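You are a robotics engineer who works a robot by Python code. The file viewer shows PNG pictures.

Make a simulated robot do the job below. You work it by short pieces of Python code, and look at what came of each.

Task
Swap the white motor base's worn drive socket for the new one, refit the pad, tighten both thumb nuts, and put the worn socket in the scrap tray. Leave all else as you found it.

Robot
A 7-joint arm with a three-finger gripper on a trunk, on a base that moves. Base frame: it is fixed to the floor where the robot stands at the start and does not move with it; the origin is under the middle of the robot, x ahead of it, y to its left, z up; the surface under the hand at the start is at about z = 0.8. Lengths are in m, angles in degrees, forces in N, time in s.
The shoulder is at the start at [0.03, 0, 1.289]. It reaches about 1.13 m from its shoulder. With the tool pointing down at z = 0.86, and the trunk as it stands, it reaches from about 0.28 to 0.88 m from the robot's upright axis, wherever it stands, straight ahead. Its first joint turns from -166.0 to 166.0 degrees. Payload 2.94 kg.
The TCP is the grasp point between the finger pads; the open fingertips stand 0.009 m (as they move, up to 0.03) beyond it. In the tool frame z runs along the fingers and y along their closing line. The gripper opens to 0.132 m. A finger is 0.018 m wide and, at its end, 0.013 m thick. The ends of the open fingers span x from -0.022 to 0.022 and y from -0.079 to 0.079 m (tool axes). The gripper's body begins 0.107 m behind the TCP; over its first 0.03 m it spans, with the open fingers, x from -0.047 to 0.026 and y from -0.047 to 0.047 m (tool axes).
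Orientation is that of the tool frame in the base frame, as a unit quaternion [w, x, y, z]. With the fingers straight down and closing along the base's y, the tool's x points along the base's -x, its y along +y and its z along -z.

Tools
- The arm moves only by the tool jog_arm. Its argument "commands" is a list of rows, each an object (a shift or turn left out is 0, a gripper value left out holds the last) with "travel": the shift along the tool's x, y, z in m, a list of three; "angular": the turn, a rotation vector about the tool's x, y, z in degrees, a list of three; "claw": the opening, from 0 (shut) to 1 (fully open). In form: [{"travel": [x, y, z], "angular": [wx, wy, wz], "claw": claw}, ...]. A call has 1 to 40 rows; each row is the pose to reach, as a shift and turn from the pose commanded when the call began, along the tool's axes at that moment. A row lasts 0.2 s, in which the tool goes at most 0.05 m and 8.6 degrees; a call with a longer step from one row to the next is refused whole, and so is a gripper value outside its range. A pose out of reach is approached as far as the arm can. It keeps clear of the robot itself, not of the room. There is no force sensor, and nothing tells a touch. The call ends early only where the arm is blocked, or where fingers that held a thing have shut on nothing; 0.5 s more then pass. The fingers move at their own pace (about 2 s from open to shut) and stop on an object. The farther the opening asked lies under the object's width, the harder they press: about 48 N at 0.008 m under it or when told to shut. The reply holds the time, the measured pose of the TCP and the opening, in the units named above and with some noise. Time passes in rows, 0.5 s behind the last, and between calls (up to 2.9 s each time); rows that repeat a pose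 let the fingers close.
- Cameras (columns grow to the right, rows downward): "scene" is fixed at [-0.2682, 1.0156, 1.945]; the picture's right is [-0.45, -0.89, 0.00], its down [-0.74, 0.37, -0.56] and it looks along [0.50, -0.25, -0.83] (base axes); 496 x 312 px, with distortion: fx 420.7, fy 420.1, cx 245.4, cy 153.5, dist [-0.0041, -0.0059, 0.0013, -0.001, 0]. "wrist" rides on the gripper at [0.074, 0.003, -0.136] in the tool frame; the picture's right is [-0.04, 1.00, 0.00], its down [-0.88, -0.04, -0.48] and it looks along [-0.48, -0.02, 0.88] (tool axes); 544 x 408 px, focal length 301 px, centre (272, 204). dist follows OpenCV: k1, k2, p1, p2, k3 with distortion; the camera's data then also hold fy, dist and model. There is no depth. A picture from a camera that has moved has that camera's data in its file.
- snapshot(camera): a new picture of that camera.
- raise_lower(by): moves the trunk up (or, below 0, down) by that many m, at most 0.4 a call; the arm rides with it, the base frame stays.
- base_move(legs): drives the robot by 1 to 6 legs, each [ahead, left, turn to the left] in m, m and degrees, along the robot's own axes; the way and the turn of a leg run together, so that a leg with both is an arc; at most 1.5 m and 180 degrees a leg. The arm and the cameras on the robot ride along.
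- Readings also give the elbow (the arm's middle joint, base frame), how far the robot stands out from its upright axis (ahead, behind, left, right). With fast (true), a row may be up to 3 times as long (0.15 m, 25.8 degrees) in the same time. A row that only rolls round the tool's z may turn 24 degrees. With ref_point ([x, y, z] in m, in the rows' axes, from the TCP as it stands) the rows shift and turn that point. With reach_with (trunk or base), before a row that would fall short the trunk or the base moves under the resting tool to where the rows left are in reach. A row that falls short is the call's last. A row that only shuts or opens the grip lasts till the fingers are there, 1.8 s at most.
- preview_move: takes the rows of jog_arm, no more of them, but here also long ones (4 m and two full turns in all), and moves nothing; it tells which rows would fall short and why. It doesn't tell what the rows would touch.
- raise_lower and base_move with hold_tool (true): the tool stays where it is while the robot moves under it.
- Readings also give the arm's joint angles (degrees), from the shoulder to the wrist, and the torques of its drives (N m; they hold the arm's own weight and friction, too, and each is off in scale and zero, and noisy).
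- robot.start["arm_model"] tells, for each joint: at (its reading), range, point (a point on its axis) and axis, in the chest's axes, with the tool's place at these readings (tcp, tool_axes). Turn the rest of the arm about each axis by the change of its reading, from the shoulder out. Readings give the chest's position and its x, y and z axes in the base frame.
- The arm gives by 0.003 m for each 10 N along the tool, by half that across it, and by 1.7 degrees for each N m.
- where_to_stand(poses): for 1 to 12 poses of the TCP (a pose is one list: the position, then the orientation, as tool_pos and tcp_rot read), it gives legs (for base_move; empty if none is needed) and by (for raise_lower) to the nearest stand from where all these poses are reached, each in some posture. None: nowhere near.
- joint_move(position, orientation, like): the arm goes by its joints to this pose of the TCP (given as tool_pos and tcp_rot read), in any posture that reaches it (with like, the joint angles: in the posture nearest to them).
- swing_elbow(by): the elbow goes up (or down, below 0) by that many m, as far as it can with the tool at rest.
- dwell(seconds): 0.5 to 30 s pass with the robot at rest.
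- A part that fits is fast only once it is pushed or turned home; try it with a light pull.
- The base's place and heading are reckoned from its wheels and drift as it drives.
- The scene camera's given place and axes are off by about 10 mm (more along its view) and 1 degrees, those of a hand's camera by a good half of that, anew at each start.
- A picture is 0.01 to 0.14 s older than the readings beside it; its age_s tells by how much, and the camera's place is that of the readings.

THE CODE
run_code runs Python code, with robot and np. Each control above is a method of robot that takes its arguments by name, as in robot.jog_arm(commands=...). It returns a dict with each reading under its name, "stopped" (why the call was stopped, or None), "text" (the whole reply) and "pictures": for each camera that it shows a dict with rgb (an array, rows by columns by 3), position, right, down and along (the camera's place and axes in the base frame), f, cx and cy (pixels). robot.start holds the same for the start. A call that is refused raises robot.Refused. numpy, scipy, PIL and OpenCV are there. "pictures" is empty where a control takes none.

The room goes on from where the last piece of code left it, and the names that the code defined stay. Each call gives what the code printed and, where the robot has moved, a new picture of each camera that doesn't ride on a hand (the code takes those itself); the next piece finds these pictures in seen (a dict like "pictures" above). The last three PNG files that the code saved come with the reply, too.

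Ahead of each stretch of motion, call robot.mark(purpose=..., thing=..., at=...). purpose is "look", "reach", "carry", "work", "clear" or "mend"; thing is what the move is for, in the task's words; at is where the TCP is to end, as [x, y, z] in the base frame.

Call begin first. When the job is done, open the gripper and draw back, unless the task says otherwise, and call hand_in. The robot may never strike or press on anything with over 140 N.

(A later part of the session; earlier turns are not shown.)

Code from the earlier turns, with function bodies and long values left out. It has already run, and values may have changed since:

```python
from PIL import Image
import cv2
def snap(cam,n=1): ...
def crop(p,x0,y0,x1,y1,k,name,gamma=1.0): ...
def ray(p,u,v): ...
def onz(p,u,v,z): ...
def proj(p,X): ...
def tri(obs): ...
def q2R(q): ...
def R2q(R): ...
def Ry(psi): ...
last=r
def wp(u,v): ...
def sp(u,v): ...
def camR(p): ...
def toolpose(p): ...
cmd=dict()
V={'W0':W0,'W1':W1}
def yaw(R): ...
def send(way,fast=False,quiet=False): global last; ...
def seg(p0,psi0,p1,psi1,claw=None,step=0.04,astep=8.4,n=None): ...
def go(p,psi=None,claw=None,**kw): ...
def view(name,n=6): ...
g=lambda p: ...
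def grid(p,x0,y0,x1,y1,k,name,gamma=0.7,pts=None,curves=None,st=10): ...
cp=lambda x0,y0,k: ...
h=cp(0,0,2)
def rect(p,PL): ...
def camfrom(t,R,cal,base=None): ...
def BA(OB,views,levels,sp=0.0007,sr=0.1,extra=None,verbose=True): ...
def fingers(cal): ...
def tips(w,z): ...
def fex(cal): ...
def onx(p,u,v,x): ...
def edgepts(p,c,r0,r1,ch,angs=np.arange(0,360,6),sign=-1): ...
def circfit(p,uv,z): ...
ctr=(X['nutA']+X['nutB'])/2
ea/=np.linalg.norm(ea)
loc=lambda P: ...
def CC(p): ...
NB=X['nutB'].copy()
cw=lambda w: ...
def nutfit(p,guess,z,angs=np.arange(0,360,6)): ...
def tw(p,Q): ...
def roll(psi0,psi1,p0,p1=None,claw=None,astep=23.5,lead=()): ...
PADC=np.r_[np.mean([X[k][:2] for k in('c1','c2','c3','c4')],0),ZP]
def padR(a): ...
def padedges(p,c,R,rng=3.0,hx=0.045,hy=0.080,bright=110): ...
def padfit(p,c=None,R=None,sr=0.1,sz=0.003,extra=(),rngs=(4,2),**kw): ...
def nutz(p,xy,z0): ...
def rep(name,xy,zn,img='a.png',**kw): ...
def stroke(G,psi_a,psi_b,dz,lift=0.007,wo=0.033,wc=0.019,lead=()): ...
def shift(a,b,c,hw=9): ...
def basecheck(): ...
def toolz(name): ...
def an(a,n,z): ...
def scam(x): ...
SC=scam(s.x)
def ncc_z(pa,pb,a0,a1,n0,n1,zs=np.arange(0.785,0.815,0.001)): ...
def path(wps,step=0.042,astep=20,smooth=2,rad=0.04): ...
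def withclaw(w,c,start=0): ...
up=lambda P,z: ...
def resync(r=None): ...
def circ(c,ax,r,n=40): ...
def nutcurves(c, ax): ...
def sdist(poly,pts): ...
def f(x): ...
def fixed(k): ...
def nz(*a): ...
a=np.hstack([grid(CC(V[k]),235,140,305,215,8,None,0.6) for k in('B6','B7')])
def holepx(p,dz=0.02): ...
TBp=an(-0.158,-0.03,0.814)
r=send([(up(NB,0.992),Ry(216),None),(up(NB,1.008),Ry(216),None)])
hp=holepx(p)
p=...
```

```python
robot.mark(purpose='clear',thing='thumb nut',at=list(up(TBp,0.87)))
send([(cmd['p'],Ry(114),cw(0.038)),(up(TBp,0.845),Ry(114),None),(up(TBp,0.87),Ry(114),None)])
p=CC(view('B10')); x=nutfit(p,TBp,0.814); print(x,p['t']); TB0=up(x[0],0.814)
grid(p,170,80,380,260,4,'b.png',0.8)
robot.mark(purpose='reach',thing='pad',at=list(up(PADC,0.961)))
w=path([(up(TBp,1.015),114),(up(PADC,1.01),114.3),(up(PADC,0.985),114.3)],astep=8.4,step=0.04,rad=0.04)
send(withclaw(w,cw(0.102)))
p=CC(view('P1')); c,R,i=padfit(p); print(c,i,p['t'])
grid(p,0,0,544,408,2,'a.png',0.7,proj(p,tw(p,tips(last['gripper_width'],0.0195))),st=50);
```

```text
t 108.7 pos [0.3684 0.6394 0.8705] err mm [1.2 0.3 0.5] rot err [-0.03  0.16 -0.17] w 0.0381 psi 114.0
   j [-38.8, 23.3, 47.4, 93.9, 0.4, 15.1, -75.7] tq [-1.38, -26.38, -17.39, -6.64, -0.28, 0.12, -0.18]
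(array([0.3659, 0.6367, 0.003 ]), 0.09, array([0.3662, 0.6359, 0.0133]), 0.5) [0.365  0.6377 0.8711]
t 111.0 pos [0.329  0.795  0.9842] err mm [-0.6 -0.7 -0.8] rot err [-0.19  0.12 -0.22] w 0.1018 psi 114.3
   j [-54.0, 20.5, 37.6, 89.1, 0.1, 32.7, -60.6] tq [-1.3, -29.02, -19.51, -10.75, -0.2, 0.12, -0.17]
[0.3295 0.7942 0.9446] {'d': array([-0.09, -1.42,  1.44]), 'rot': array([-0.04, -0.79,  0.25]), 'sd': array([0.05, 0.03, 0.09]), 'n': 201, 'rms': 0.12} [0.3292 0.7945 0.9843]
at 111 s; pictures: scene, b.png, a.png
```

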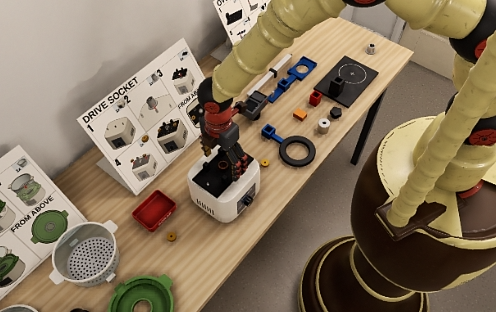

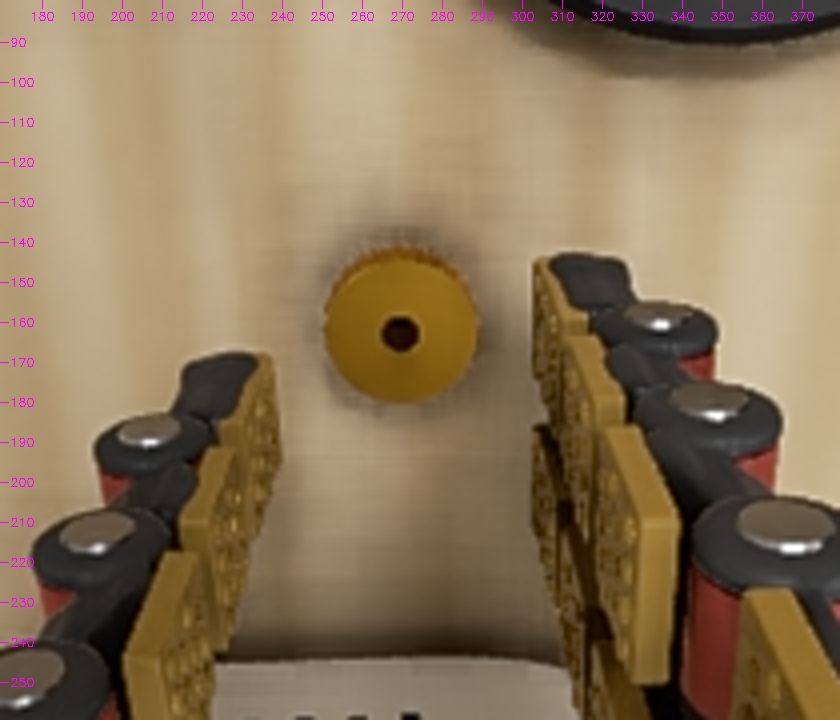

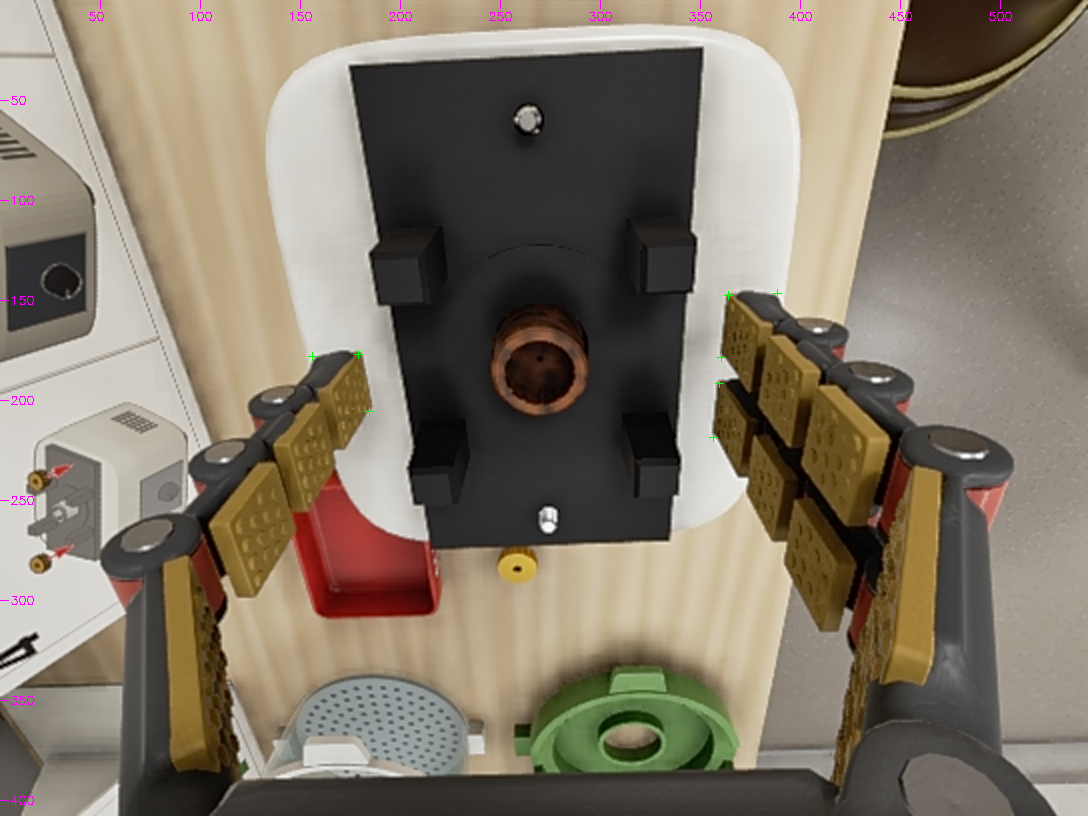

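```python
Rt=p['R'].T@R; print('pad in tool',p['R'].T@(c-p['t']),np.degrees(np.arctan2(R[1,0],R[0,0]))+90-yaw(p['R']))
for uv in[h(372,260),h(376,304),h(422,303),h(421,258),h(645,250),h(645,293),h(692,291),h(696,248)]: print(p['R'].T@(onz(p,*uv,c[2]+0.0295)-p['t']))
grid(p,235,30,295,90,10,'b.png',0.5)
GP=up(cmd['p']+(c-p['t'])-0.025*ea,0.9745)
robot.mark(purpose='reach',thing='pad',at=list(GP))
send([(up((GP+cmd['p'])/2,0.980),Ry(114.5),cw(0.090)),(GP,Ry(114.6),None),(GP,Ry(114.6),cw(0.074))])
p=CC(view('P2')); c,R,i=padfit(p); print(c,i,p['t'])
grid(p,0,0,544,408,2,'a.png',0.7,st=50);
```

```text
pad in tool [ 0.0003 -0.0003  0.0397] 0.11494805737906688
[ 0.0375 -0.0395  0.0101]
[ 0.0263 -0.0404  0.0101]
[ 0.0261 -0.0288  0.0101]
[ 0.0374 -0.0274  0.0102]
[0.0371 0.0271 0.0104]
[0.0263 0.0275 0.0103]
[0.0264 0.0392 0.0104]
[0.037  0.0394 0.0104]
t 112.8 pos [0.3424 0.773  0.9737] err mm [ 2.2  0.4 -0.8] rot err [-0.17  0.38  0.21] w 0.0819 psi 114.6
   j [-51.5, 20.3, 38.6, 90.0, 0.4, 31.2, -64.0] tq [-1.24, -27.96, -19.87, -11.0, -0.16, 0.28, 0.1]
[0.329  0.7951 0.9439] {'d': array([-0.58, -0.52,  0.73]), 'rot': array([-0.28, -0.29,  0.37]), 'sd': array([0.04, 0.04, 0.09]), 'n': 177, 'rms': 0.1} [0.3397 0.7727 0.9742]
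at 113 s; pictures: scene, b.png, a.png
```

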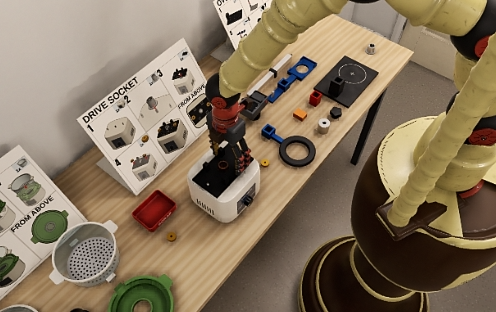

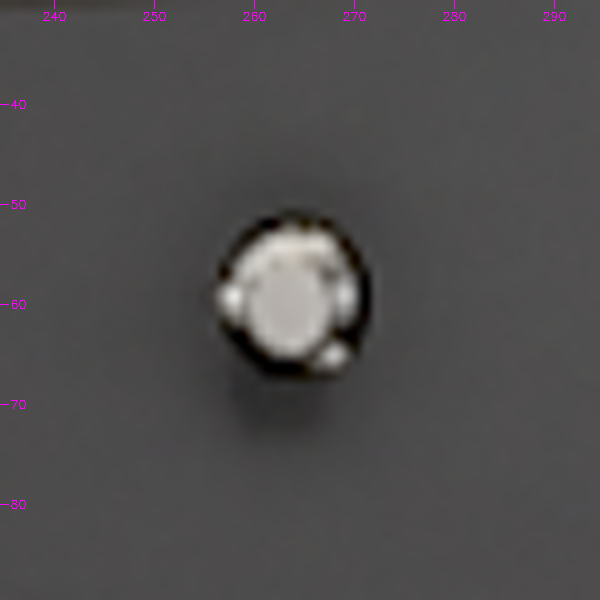

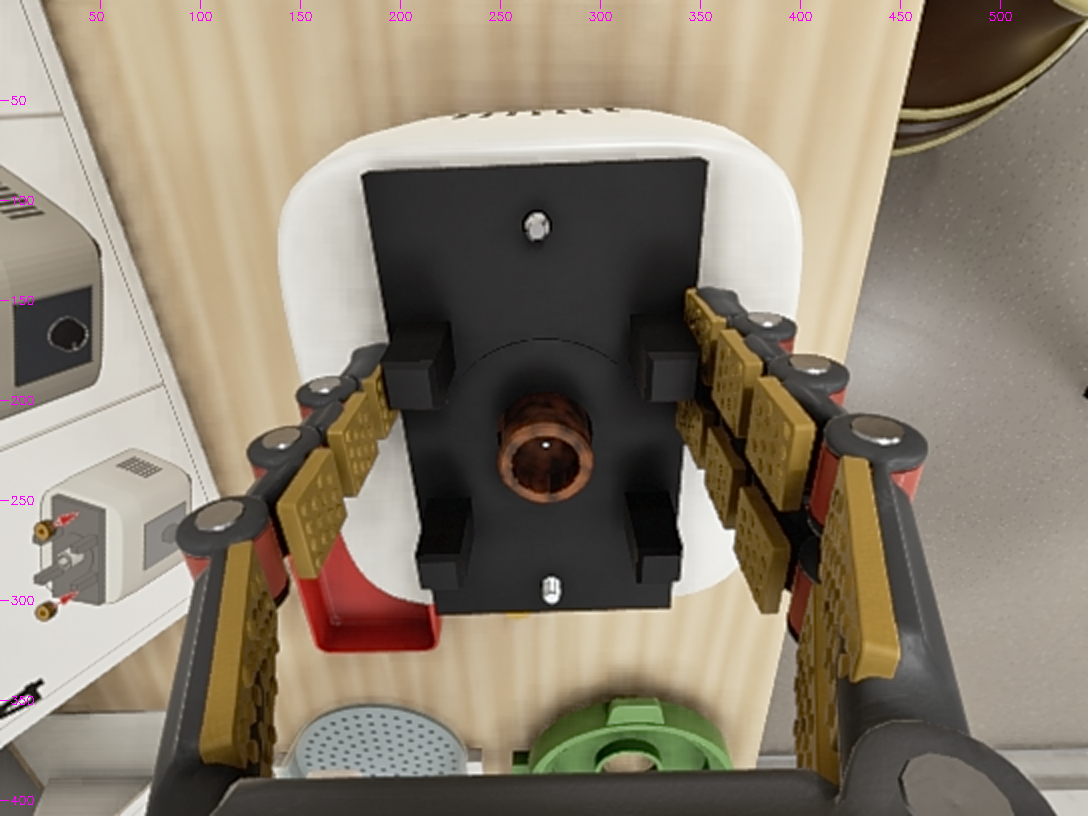

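```python
PP=an(0.20-0.025,-0.105,0.8375)
robot.mark(purpose='carry',thing='pad',at=list(PP))
send([(up(GP,z),Ry(114.6),None) for z in(0.979,0.988,1.001,1.016)])
p=CC(view('P3')); print(p['t'],[shift(V['P2'],V['P3'],c,8) for c in[(352,80),(183,87),(335,303),(270,170)]])
grid(p,0,0,544,408,2,'a.png',0.7,st=50); S=basecheck(); crop(S,170,110,280,230,8,'c.png',0.7)
```

```text
t 114.1 pos [0.34   0.7722 1.0164] err mm [-0.2 -0.4  0.4] rot err [-0.17  0.38  0.15] w 0.0819 psi 114.6
   j [-51.6, 16.6, 36.8, 91.6, 0.3, 35.0, -63.7] tq [-1.3, -28.2, -20.95, -12.25, -0.3, 0.19, -0.02]
[0.3409 0.7718 1.0165] [(array([-0.25,  0.18]), 0.988), (array([0.07, 0.08]), 0.994), (array([0.03, 0.05]), 0.991), (array([ 0.07, -0.06]), 0.915)]
vent (array([0.12, 0.11]), 0.978); dial (array([ 0.08, -0.03]), 0.973); cornerfront (array([-0.38, -6.9 ]), 0.963); cornerB (array([-14.64,   7.9 ]), 0.694); tray (array([-3.33, -0.97]), 0.907);
at 114 s; pictures: scene, a.png, c.png
```

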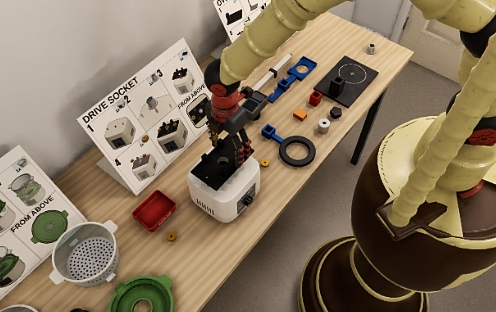

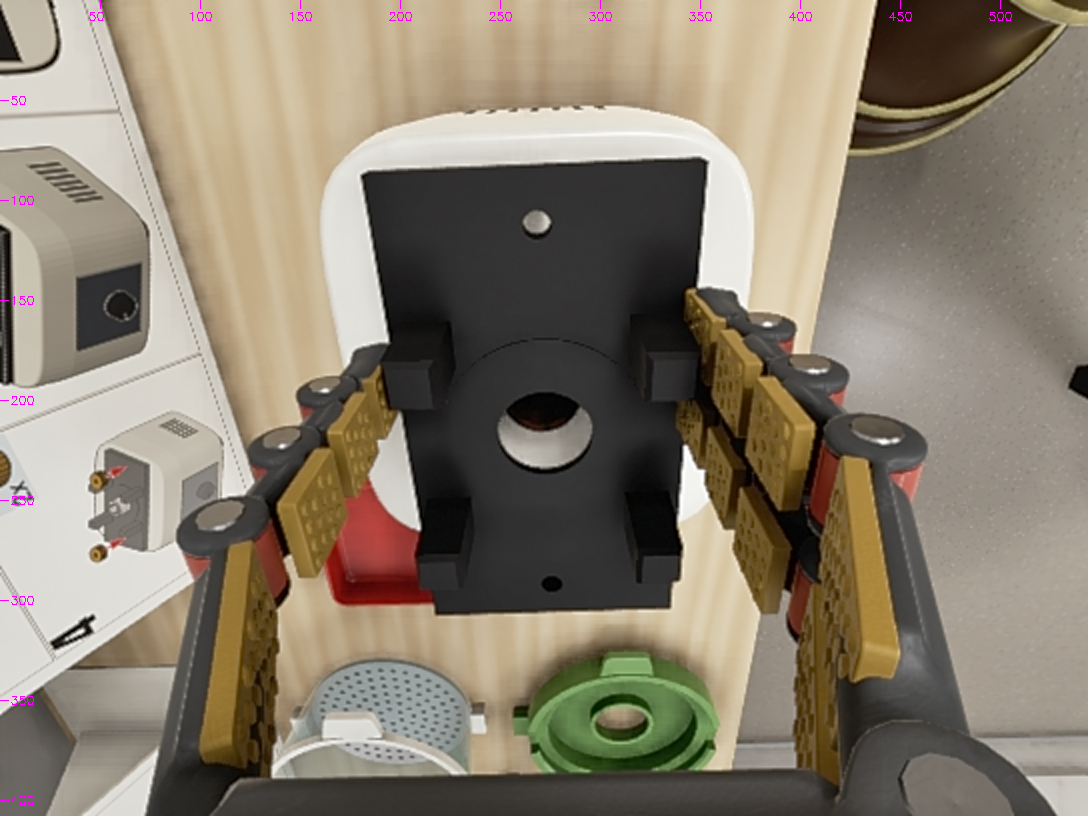

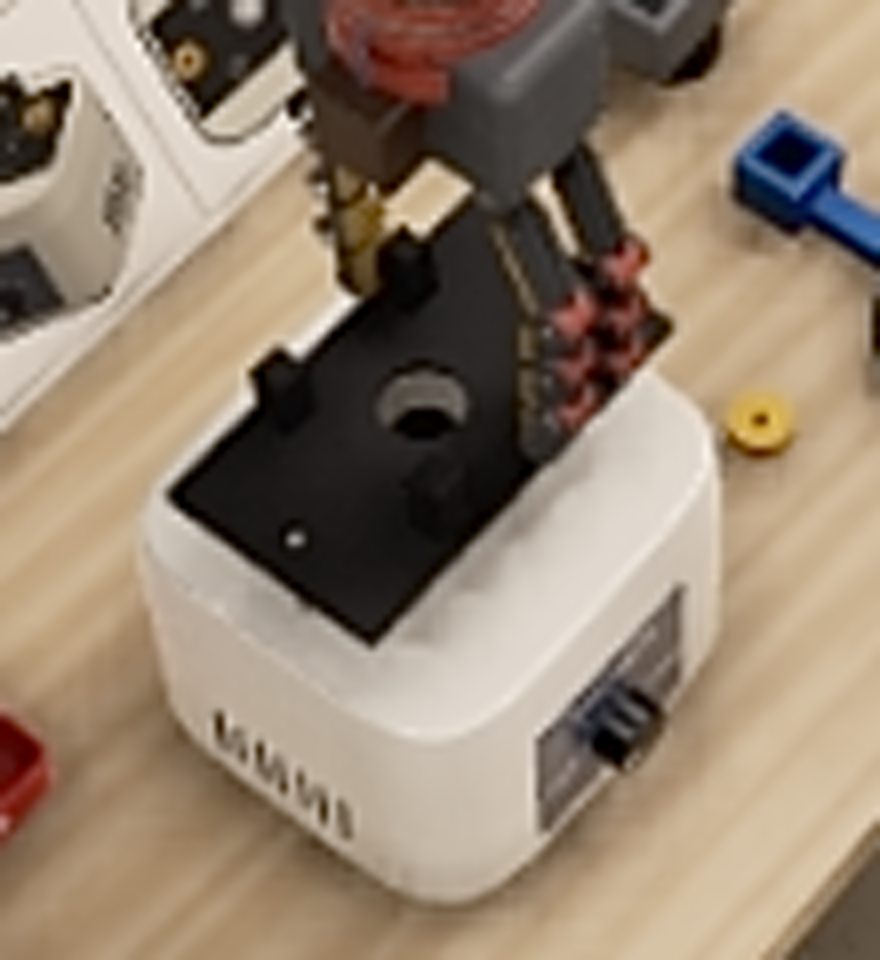

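```python
w=path([(up(PP,1.012),114.6),(up(PP,0.85),114.6)],astep=8.4,step=0.038,rad=0.05)+[(up(PP,0.841),Ry(114.6),None),(up(PP,0.8362),Ry(114.6),None)]
send(w); p=CC(view('P4')); print(p['t'],[shift(V['P3'],V['P4'],c,8) for c in[(352,80),(183,87),(335,303),(270,170)]])
grid(p,0,0,544,408,2,'a.png',0.7,st=50);
```

```text
t 117.0 pos [0.1641 0.9116 0.8397] err mm [ 1.7 -0.5  3.5] rot err [-0.04  0.57  0.05] w 0.0819 psi 114.6
   j [-74.1, 39.0, 39.5, 76.3, 1.0, 25.1, -41.8] tq [-1.35, -29.73, -18.06, -9.32, 0.12, -0.7, -0.48]
[0.1633 0.9117 0.8388] [(array([ 0.27, -0.53]), 0.967), (array([-0.44, -0.2 ]), 0.953), (array([ 0.15, -0.4 ]), 0.986), (array([-0.15,  0.06]), 0.987)]
at 117 s; pictures: scene, a.png
```

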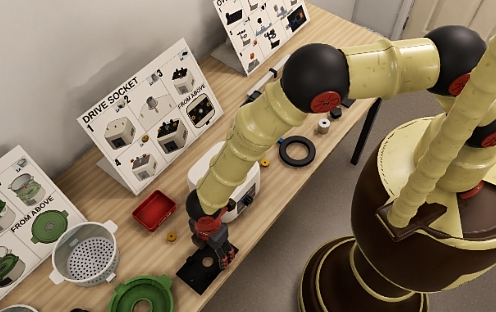

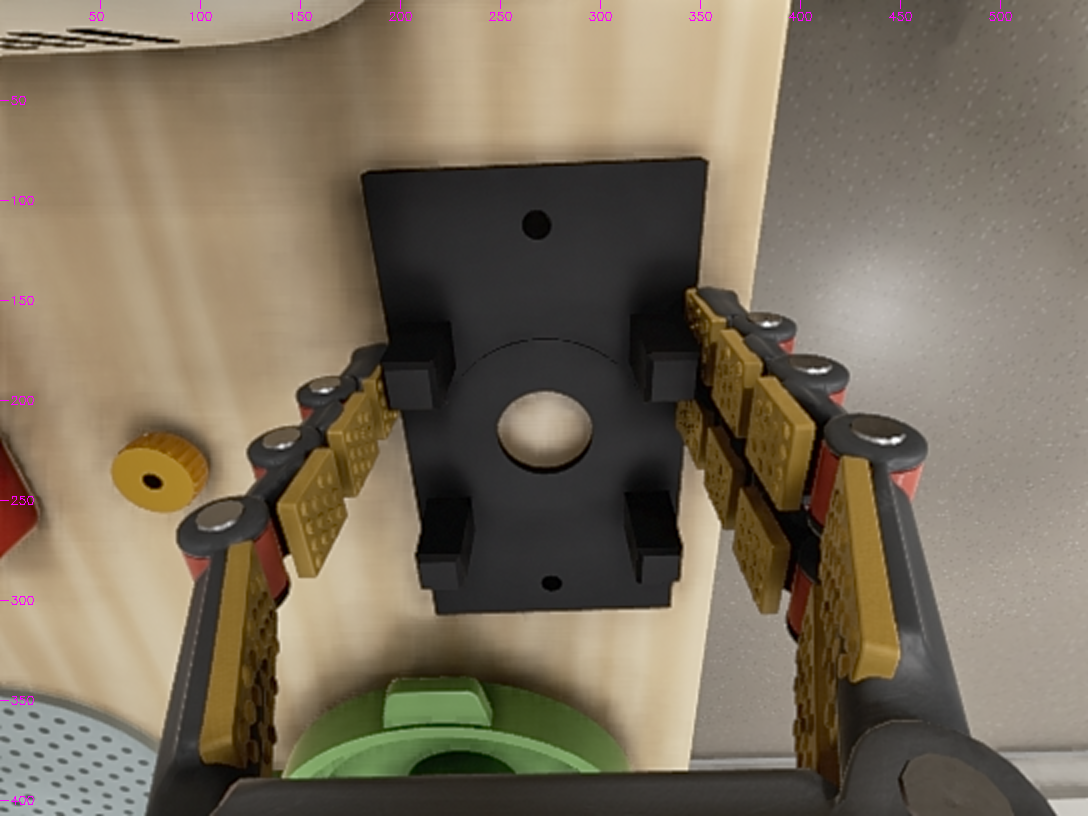

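```python
robot.mark(purpose='clear',thing='pad',at=list(up(PP,0.88)))
send([(up(PP,0.8385),Ry(114.6),None),(up(PP,0.8385),Ry(114.6),cw(0.095)),(up(PP,0.853),Ry(114.6),None),(up(PP,0.882),Ry(114.6),None)])
p=CC(view('P5')); PADT,PADTR,i=padfit(p,an(0.20,-0.105,0.8085),rngs=(6,3,2),bright=80); print(PADT,i,p['t'])
SK=up(ctr,0.963)
robot.mark(purpose='reach',thing='worn drive socket',at=list(up(SK,0.974)))
w=path([(up(PP,1.02),105),(up(SK,1.025),70),(up(SK,1.003),69)],astep=8.4,step=0.04,rad=0.045)
send(withclaw(w,cw(0.042),1))
p=CC(view('K1')); print(p['t'])
grid(p,0,0,544,408,2,'a.png',0.7,st=50); grid(p,220,110,330,220,9,'b.png',0.6,curves=[proj(p,circ(SK,[0,0,1],0.013))]);
```

```text
t 119.3 pos [0.1654 0.9103 0.8844] err mm [ 3.  -1.8  2.4] rot err [-0.25  0.03  0.15] w 0.0947 psi 114.6
   j [-74.1, 33.8, 38.7, 79.5, 0.0, 27.9, -40.9] tq [-1.17, -31.6, -20.09, -9.71, -0.17, 0.23, -0.19]
[0.1523 0.9343 0.8111] {'d': array([ 0.2 , -0.67,  2.55]), 'rot': array([-0.62, -0.13,  0.24]), 'sd': array([0.05, 0.05, 0.16]), 'n': 219, 'rms': 0.15} [0.1644 0.9101 0.8848]
t 121.8 pos [0.3308 0.7971 1.0039] err mm [0.9 1.6 0.9] rot err [ 0.03  0.16 -0.19] w 0.0417 psi 69.0
   j [-53.9, 18.9, 36.8, 89.6, 0.2, 34.6, -15.4] tq [-1.07, -29.24, -20.1, -11.19, -0.33, 0.06, -0.11]
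[0.3295 0.7972 1.0042]
at 122 s; pictures: scene, a.png, b.png
```

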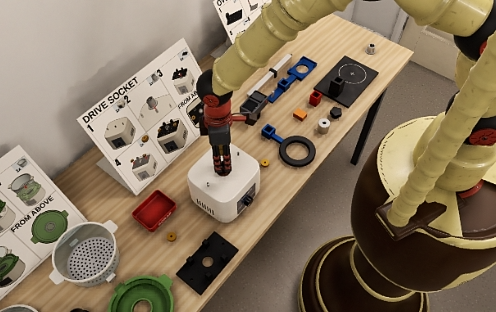

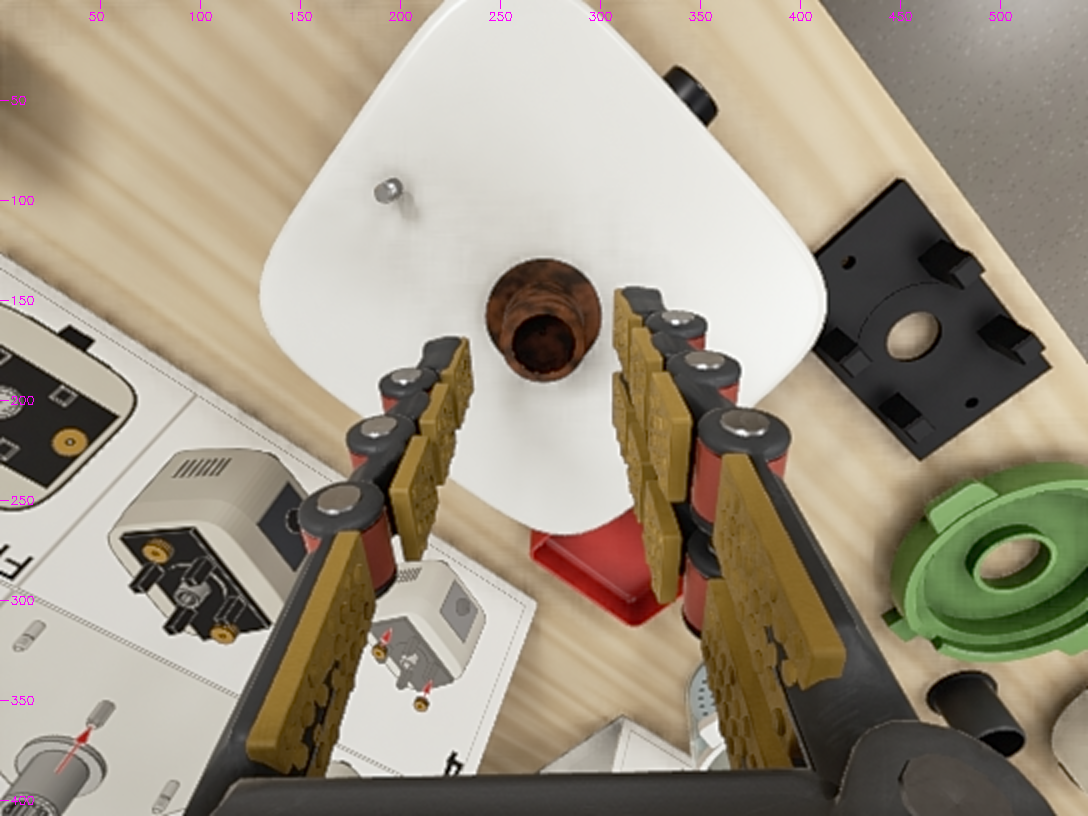

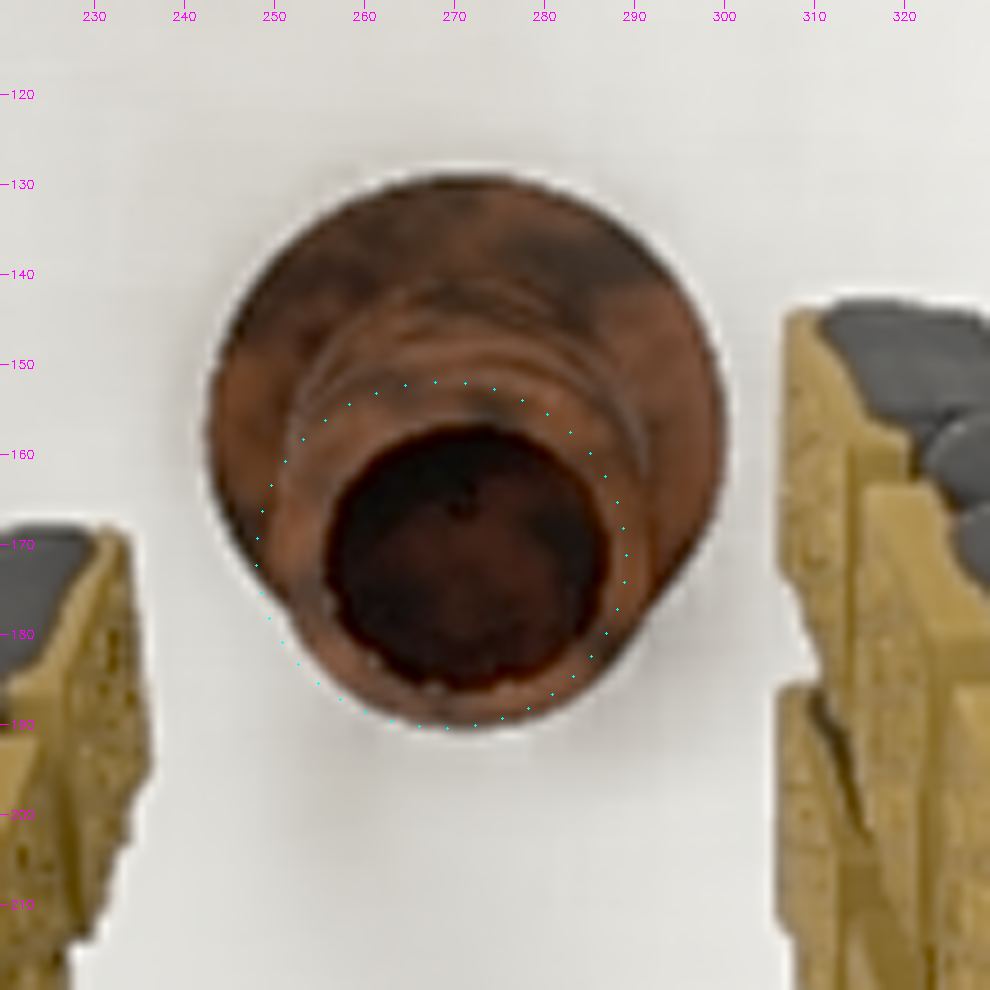

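```python
a=p['f32'][295:408,0:110][::-1,::-1]; Image.fromarray(np.clip(cv2.resize(a,None,fx=8,fy=8,interpolation=cv2.INTER_CUBIC),0,255).astype(np.uint8)).save('c.png')
Y=p['f32'].mean(2)
top=onz(p,271.3,171.5,0.963); print('top',top,top-p['t'])
e=edgepts(p,(271.3,157),22,34,Y,np.r_[np.arange(150,391,5)],sign=1)
for z in(0.935,0.938,0.941): print(z,circfit(p,e,z))
GS=up(cmd['p']+top-p['t'],0.974)
send([(up(GS,0.988),Ry(69),None),(GS,Ry(69),None),(GS,Ry(69),cw(0.019))])
p=CC(view('K2')); print(p['t']); i2=grid(p,200,110,340,240,5,None,0.6)
robot.mark(purpose='work',thing='worn drive socket',at=list(up(GS,0.978)))
send([(up(GS,0.976),Ry(69),None),(up(GS,0.978),Ry(69),None)])
p=CC(view('K3')); print(p['t']); Image.fromarray(np.hstack([i2,grid(p,200,110,340,240,5,None,0.6)])).save('a.png')
print([shift(V['K2'],V['K3'],c,10) for c in[(271,185),(271,145),(180,100)]])
```

```text
top [0.3282 0.796  0.963 ] [-0.0013 -0.0012 -0.0412]
0.935 (array([0.3286, 0.7968, 0.021 ]), 0.15)
0.938 (array([0.3281, 0.7959, 0.0207]), 0.15)
0.941 (array([0.3277, 0.7949, 0.0204]), 0.14)
t 124.0 pos [0.3307 0.7947 0.9748] err mm [2.2 0.4 0.8] rot err [-0.06  0.09 -0.1 ] w 0.0266 psi 69.0
   j [-54.0, 21.2, 38.1, 88.7, -0.2, 31.8, -15.0] tq [-2.93, -29.98, -19.28, -9.48, -0.02, 0.5, -0.09]
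[0.3298 0.7949 0.976 ]
t 124.6 pos [0.3307 0.7947 0.9749] err mm [ 2.2  0.4 -3.1] rot err [-0.13  0.19 -0.1 ] w 0.0266 psi 69.0
   j [-54.0, 21.0, 38.1, 88.9, -0.2, 31.8, -15.0] tq [-3.01, -34.01, -22.21, -10.87, -0.11, 0.98, -0.07]
[0.3298 0.7948 0.976 ]
[(array([-0.01, -0.03]), 0.998), (array([-0.02, -0.  ]), 1.0), (array([0.02, 0.  ]), 0.998)]
at 125 s; pictures: scene, c.png, a.png
```

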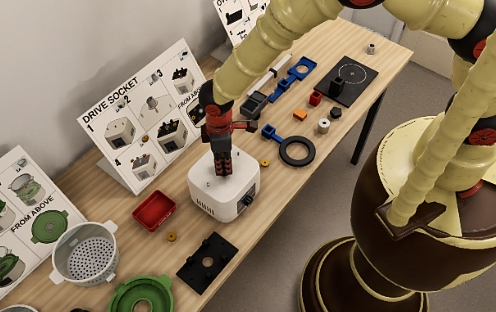

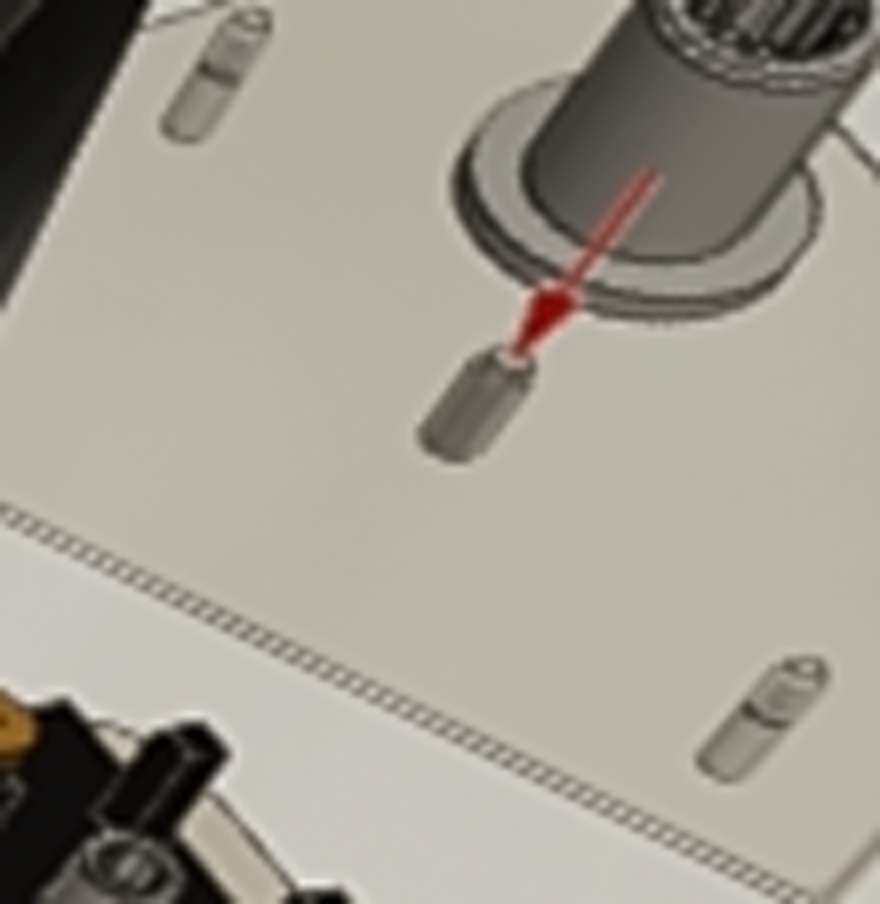

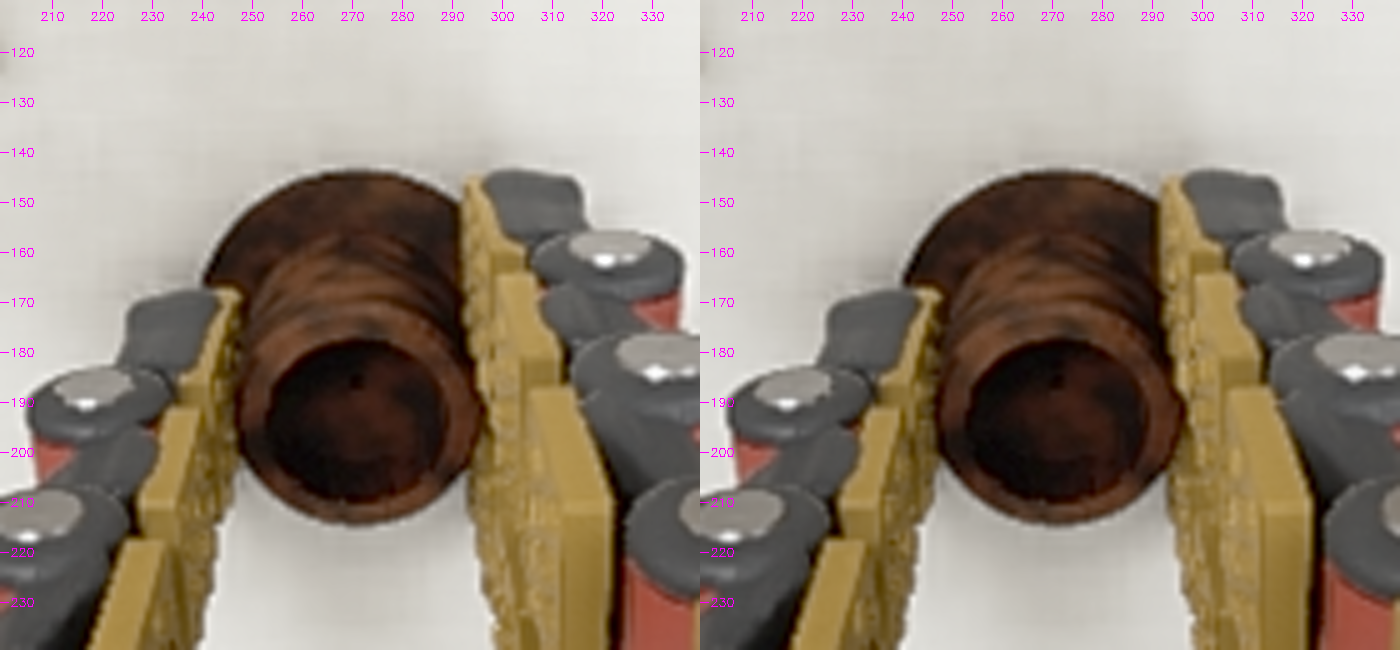

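```python
SK3=snap('scene',8)
for z in(0.981,0.984,0.987):
    r=send([(up(GS,z),Ry(69),None)]); p=CC(view('K4')); S=snap('scene',8)
    print(p['t'],[shift(V['K3'],V['K4'],c,10) for c in[(271,185),(180,100)]],[shift(SK3,S,c,7) for c in[(205,207),(247,201)]])
    if r['stopped'] or p['t'][2]>0.978: break
grid(p,0,0,544,408,2,'a.png',0.7,st=50);
```

```text
t 125.2 pos [0.331  0.7947 0.9765] err mm [ 2.5  0.4 -4.5] rot err [-0.09 -0.06 -0.1 ] w 0.0266 psi 69.0
   j [-54.1, 20.5, 38.1, 89.2, -0.3, 31.7, -14.9] tq [-2.68, -33.69, -22.19, -10.19, -0.09, 1.34, -0.05]
[0.3289 0.7944 0.9788] [(array([ 0.43, -1.45]), 0.972), (array([ 1.09, -0.45]), 0.974)] [(array([0., 0.]), 1.0), (array([ 0., -0.]), 1.0)]
at 125 s; pictures: scene, a.png
```

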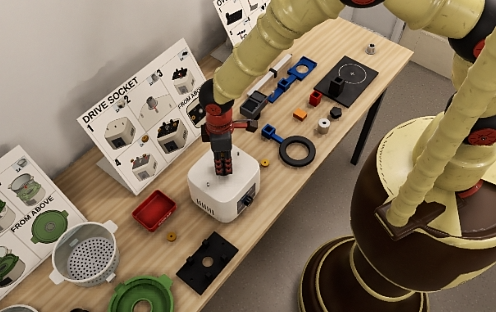

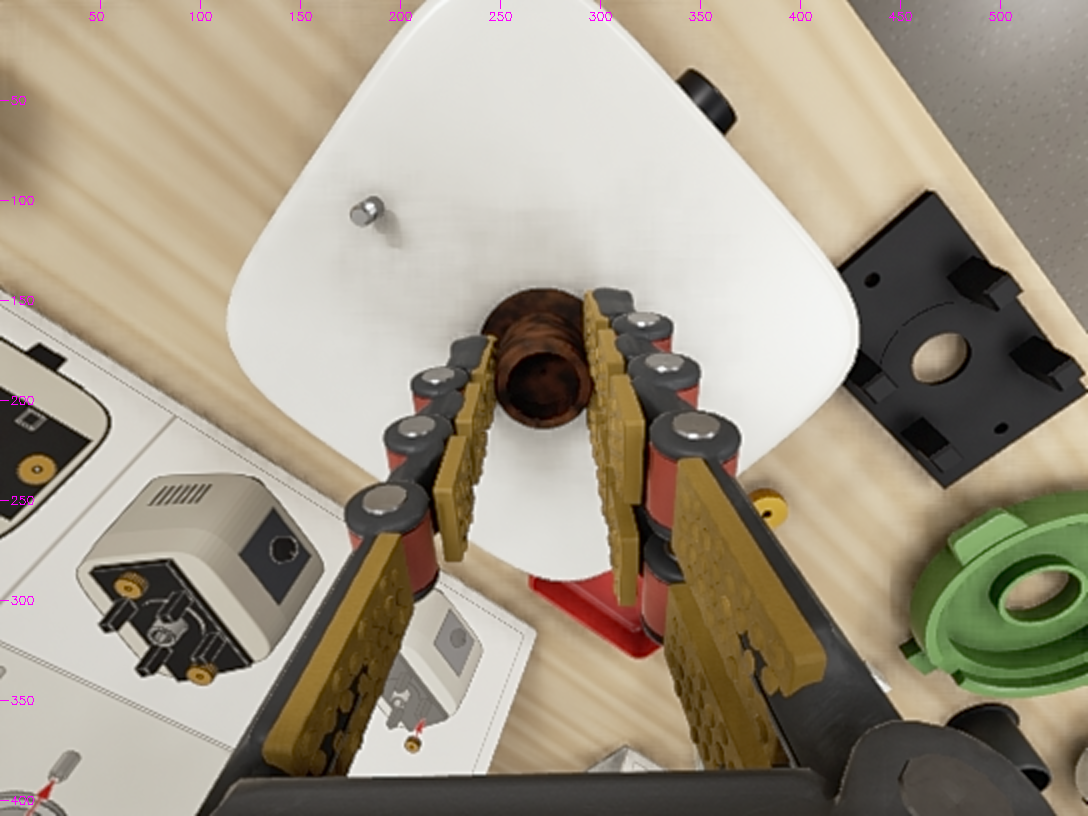

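```python
Image.fromarray(np.hstack([grid(V[k],220,130,320,230,7,None,0.5) for k in('K3','K4')])).save('a.png')
print([(c,shift(V['K3'],V['K4'],c,6)) for c in[(271,145),(250,152),(271,213),(256,205),(286,205),(295,146),(245,168)]])
```

```text
[((271, 145), (array([0.27, 0.11]), 0.998)), ((250, 152), (array([ 0.13, -0.05]), 0.996)), ((271, 213), (array([ 0.3 , -0.69]), 0.994)), ((256, 205), (array([ 0.63, -0.46]), 0.993)), ((286, 205), (array([ 0.21, -0.78]), 0.993)), ((295, 146), (array([-0.14,  0.08]), 0.994)), ((245, 168), (array([0.06, 0.04]), 0.994))]
at 125 s; pictures: a.png
```

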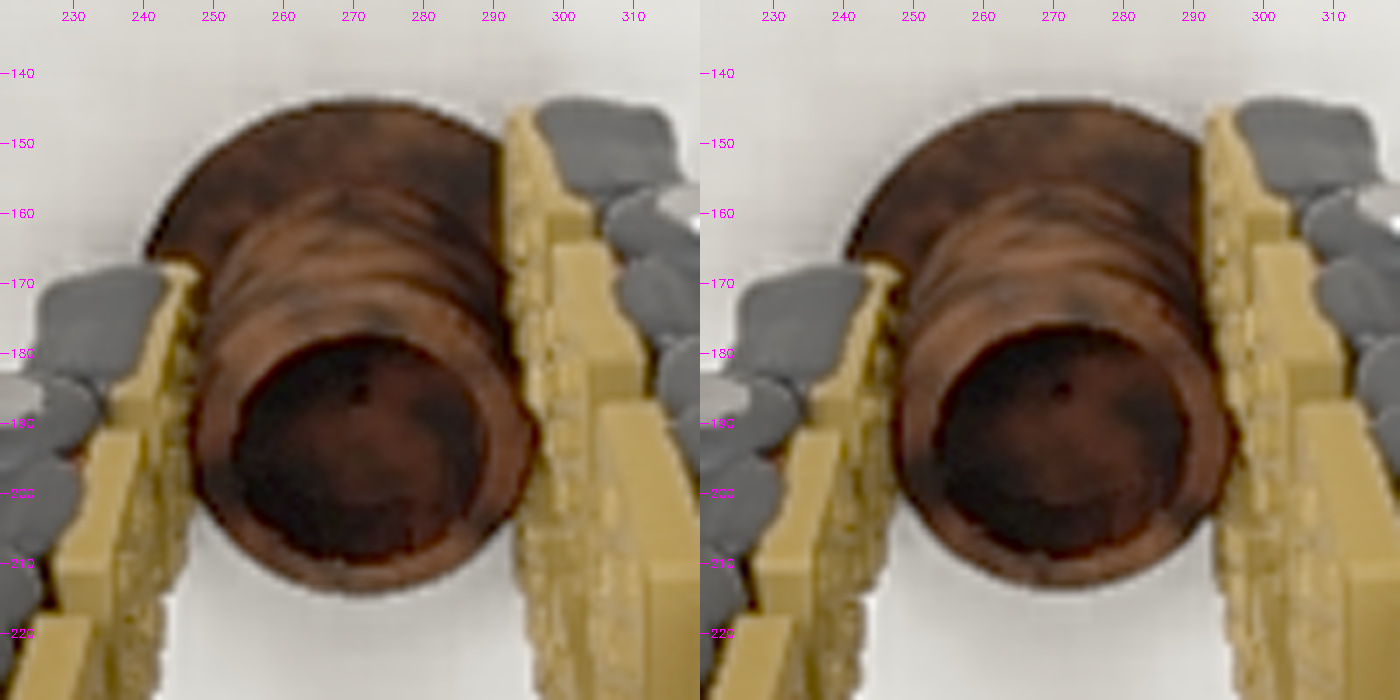

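```python
GS=GS+[0.0009,0.0004,0]
robot.mark(purpose='work',thing='worn drive socket',at=list(up(GS,1.005)))
r=send([(up(GS,z),Ry(69),None) for z in(0.983,0.985,0.987)]); p=CC(view('K5')); S=snap('scene',8)
sh=[shift(SK3,S,c,7) for c in[(205,207),(247,201)]]
print(p['t'],[shift(V['K4'],V['K5'],c,6) for c in[(271,145),(271,213)]],sh)
if p['t'][2]>0.983 and max(np.abs(s[0]).max() for s in sh)<0.15:
    r=send([(up(GS,z),Ry(69),None) for z in(0.991,0.997,1.007)]); p=CC(view('K6')); S=snap('scene',8)
    print(p['t'],[shift(V['K4'],V['K6'],c,6) for c in[(271,145),(271,213)]],[shift(SK3,S,c,7) for c in[(205,207),(247,201)]])
grid(p,0,0,544,408,2,'a.png',0.7,st=50);
S={**S,**SC}; print([loc(onz(S,u,v,0.829)) for u,v in[(132,213.5),(157.5,189.5),(175.5,204),(151,229)]])
```

```text
t 126.1 pos [0.3297 0.7936 0.9869] err mm [ 0.3 -1.1 -0.1] rot err [-0.29  0.22 -0.1 ] w 0.0266 psi 69.0
   j [-53.9, 20.2, 37.5, 89.1, 0.0, 33.1, -15.3] tq [-0.87, -29.23, -19.75, -10.86, -0.27, 0.16, -0.17]
[0.3285 0.7943 0.9881] [(array([-0.31,  0.02]), 0.998), (array([ 0.33, -0.08]), 0.998)] [(array([0., 0.]), 1.0), (array([0.04, 0.02]), 0.997)]
t 127.3 pos [0.3304 0.7944 1.0071] err mm [ 1.  -0.3  0.1] rot err [-0.29  0.22 -0.1 ] w 0.0266 psi 69.0
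   j [-54.0, 18.5, 36.7, 89.8, 0.0, 34.9, -15.2] tq [-0.54, -28.88, -20.07, -11.58, -0.17, 0.06, -0.18]
[0.328  0.7937 1.0073] [(array([-0.29,  0.11]), 0.998), (array([ 0.64, -0.24]), 0.995)] [(array([0.  , 0.01]), 1.0), (array([0.04, 0.02]), 0.997)]
[array([ 234.6,  156.1, -128.4]), array([ 131.5,  155.4, -128.4]), array([ 132.8,   78.5, -128.4]), array([ 234. ,   77.3, -128.4])]
at 127 s; pictures: scene, a.png
```

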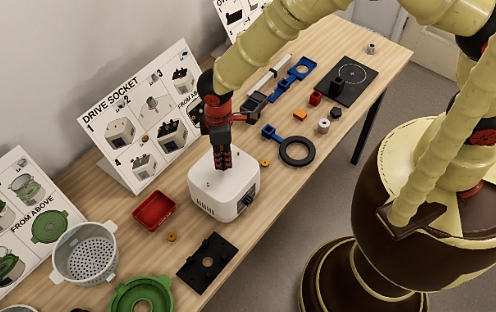

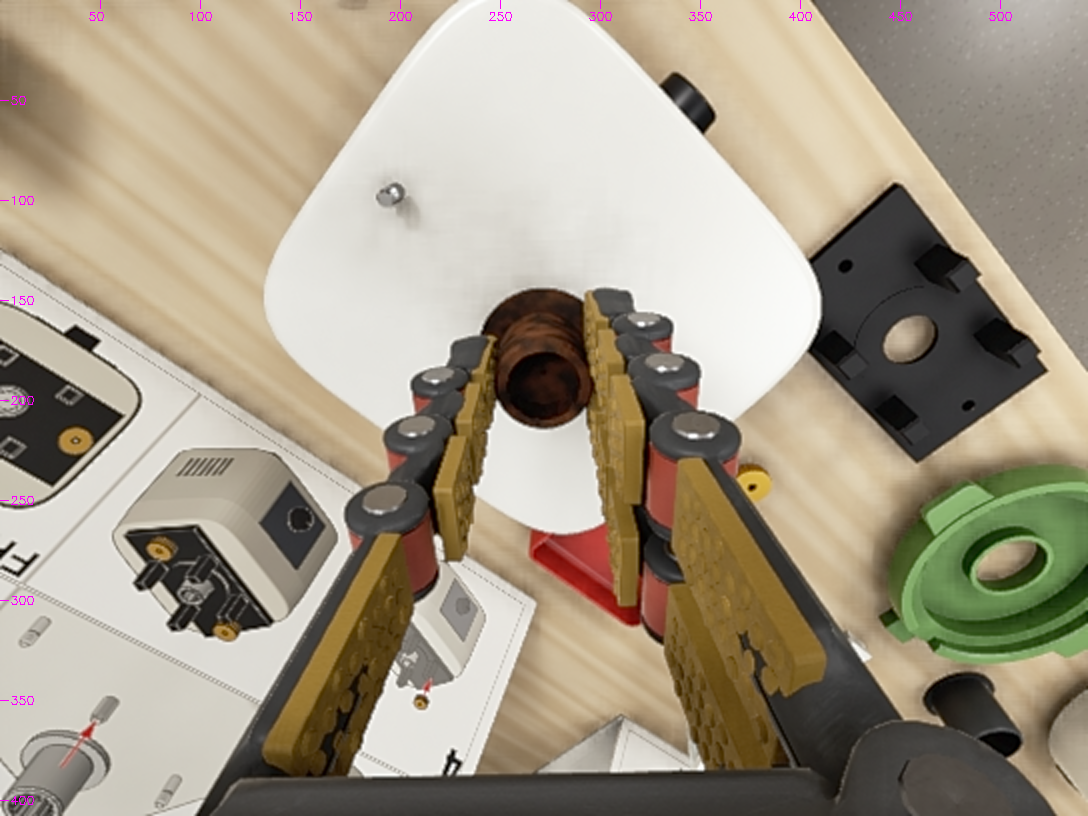

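```python
TR=an(0.183,0.117,0.8445)
robot.mark(purpose='carry',thing='worn drive socket',at=list(TR))
w=path([(up(TR,1.005),24),(up(TR,0.858),24)],astep=8.4,step=0.038,rad=0.06)+[(up(TR,0.850),Ry(24),None),(TR,Ry(24),None)]
send(w); p=CC(view('T1')); print(p['t'])
grid(p,0,0,544,408,2,'a.png',0.7,st=50);
```

```text
t 130.2 pos [0.3628 1.0097 0.8458] err mm [ 1.2 -0.7  1.3] rot err [-0.25  0.06 -0.1 ] w 0.0266 psi 24.0
   j [-61.7, 60.9, 23.6, 49.6, -0.1, 45.7, 37.6] tq [-0.98, -42.97, -23.17, -13.39, -0.22, 0.01, -0.16]
[0.3618 1.0088 0.8455]
at 130 s; pictures: scene, a.png
```

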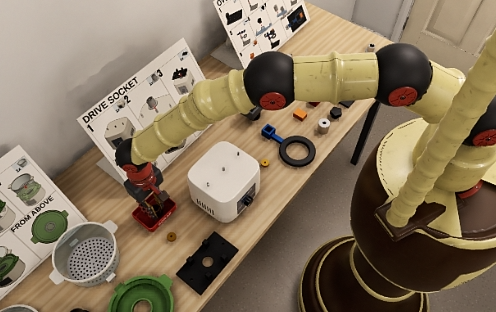

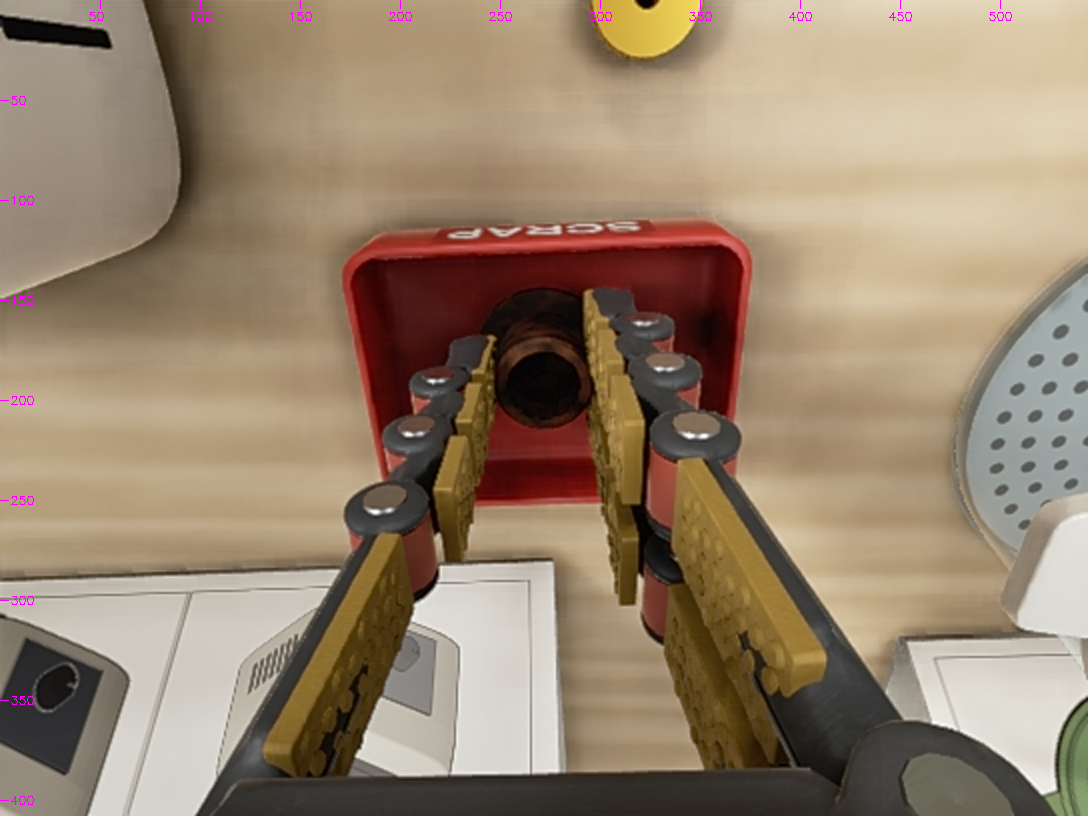

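```python
robot.mark(purpose='clear',thing='worn drive socket',at=list(up(TR,0.89)))
send([(TR,Ry(24),cw(0.038)),(up(TR,0.86),Ry(24),None),(up(TR,0.89),Ry(24),None)])
p=CC(view('T2')); i1=grid(p,170,80,380,260,3,None,0.7)
NS=np.array([0.6423,0.0171,0.829])
robot.mark(purpose='reach',thing='new drive socket',at=list(up(NS,0.838)))
send(withclaw(path([(up(TR,1.015),24),(an(0,0.03,1.015),24)],astep=8.4,step=0.046,rad=0.06),cw(0.052)))
p=CC(view('H1')); grid(p,150,60,400,220,5,'a.png',1.0)
send(path([(up(NS,1.0),24),(up(NS,0.885),24)],astep=8.4,step=0.048,rad=0.09))
p=CC(view('N1')); print(p['t']); i2=grid(p,170,80,380,260,3,None,0.8); Image.fromarray(np.hstack([i1,i2])).save('b.png')
```

```text
t 131.9 pos [0.3632 1.0101 0.8876] err mm [ 1.6 -0.3 -2.4] rot err [-0.25  0.06 -0.1 ] w 0.038 psi 24.0
   j [-61.7, 56.5, 23.5, 52.2, 0.0, 47.6, 37.5] tq [-1.0, -41.14, -23.36, -13.69, -0.25, 0.13, -0.12]
t 133.9 pos [0.3558 0.8093 1.0145] err mm [-1.4  1.5 -0.5] rot err [ 0.25 -0.06 -0.1 ] w 0.0521 psi 24.0
   j [-52.6, 21.0, 35.1, 86.0, 0.2, 37.4, 28.3] tq [-1.63, -30.12, -20.7, -12.3, -0.23, 0.04, -0.13]
t 138.6 pos [0.6424 0.0127 0.8837] err mm [ 0.1 -4.4 -1.3] rot err [ 0.25 -0.06 -0.1 ] w 0.0521 psi 24.0
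   j [27.4, 51.8, 27.2, 57.6, 0.3, 43.2, -51.8] tq [-1.55, -38.62, -22.21, -13.44, -0.29, 0.05, -0.08]
[0.6424 0.0136 0.8848]
at 139 s; pictures: scene, a.png, b.png
```

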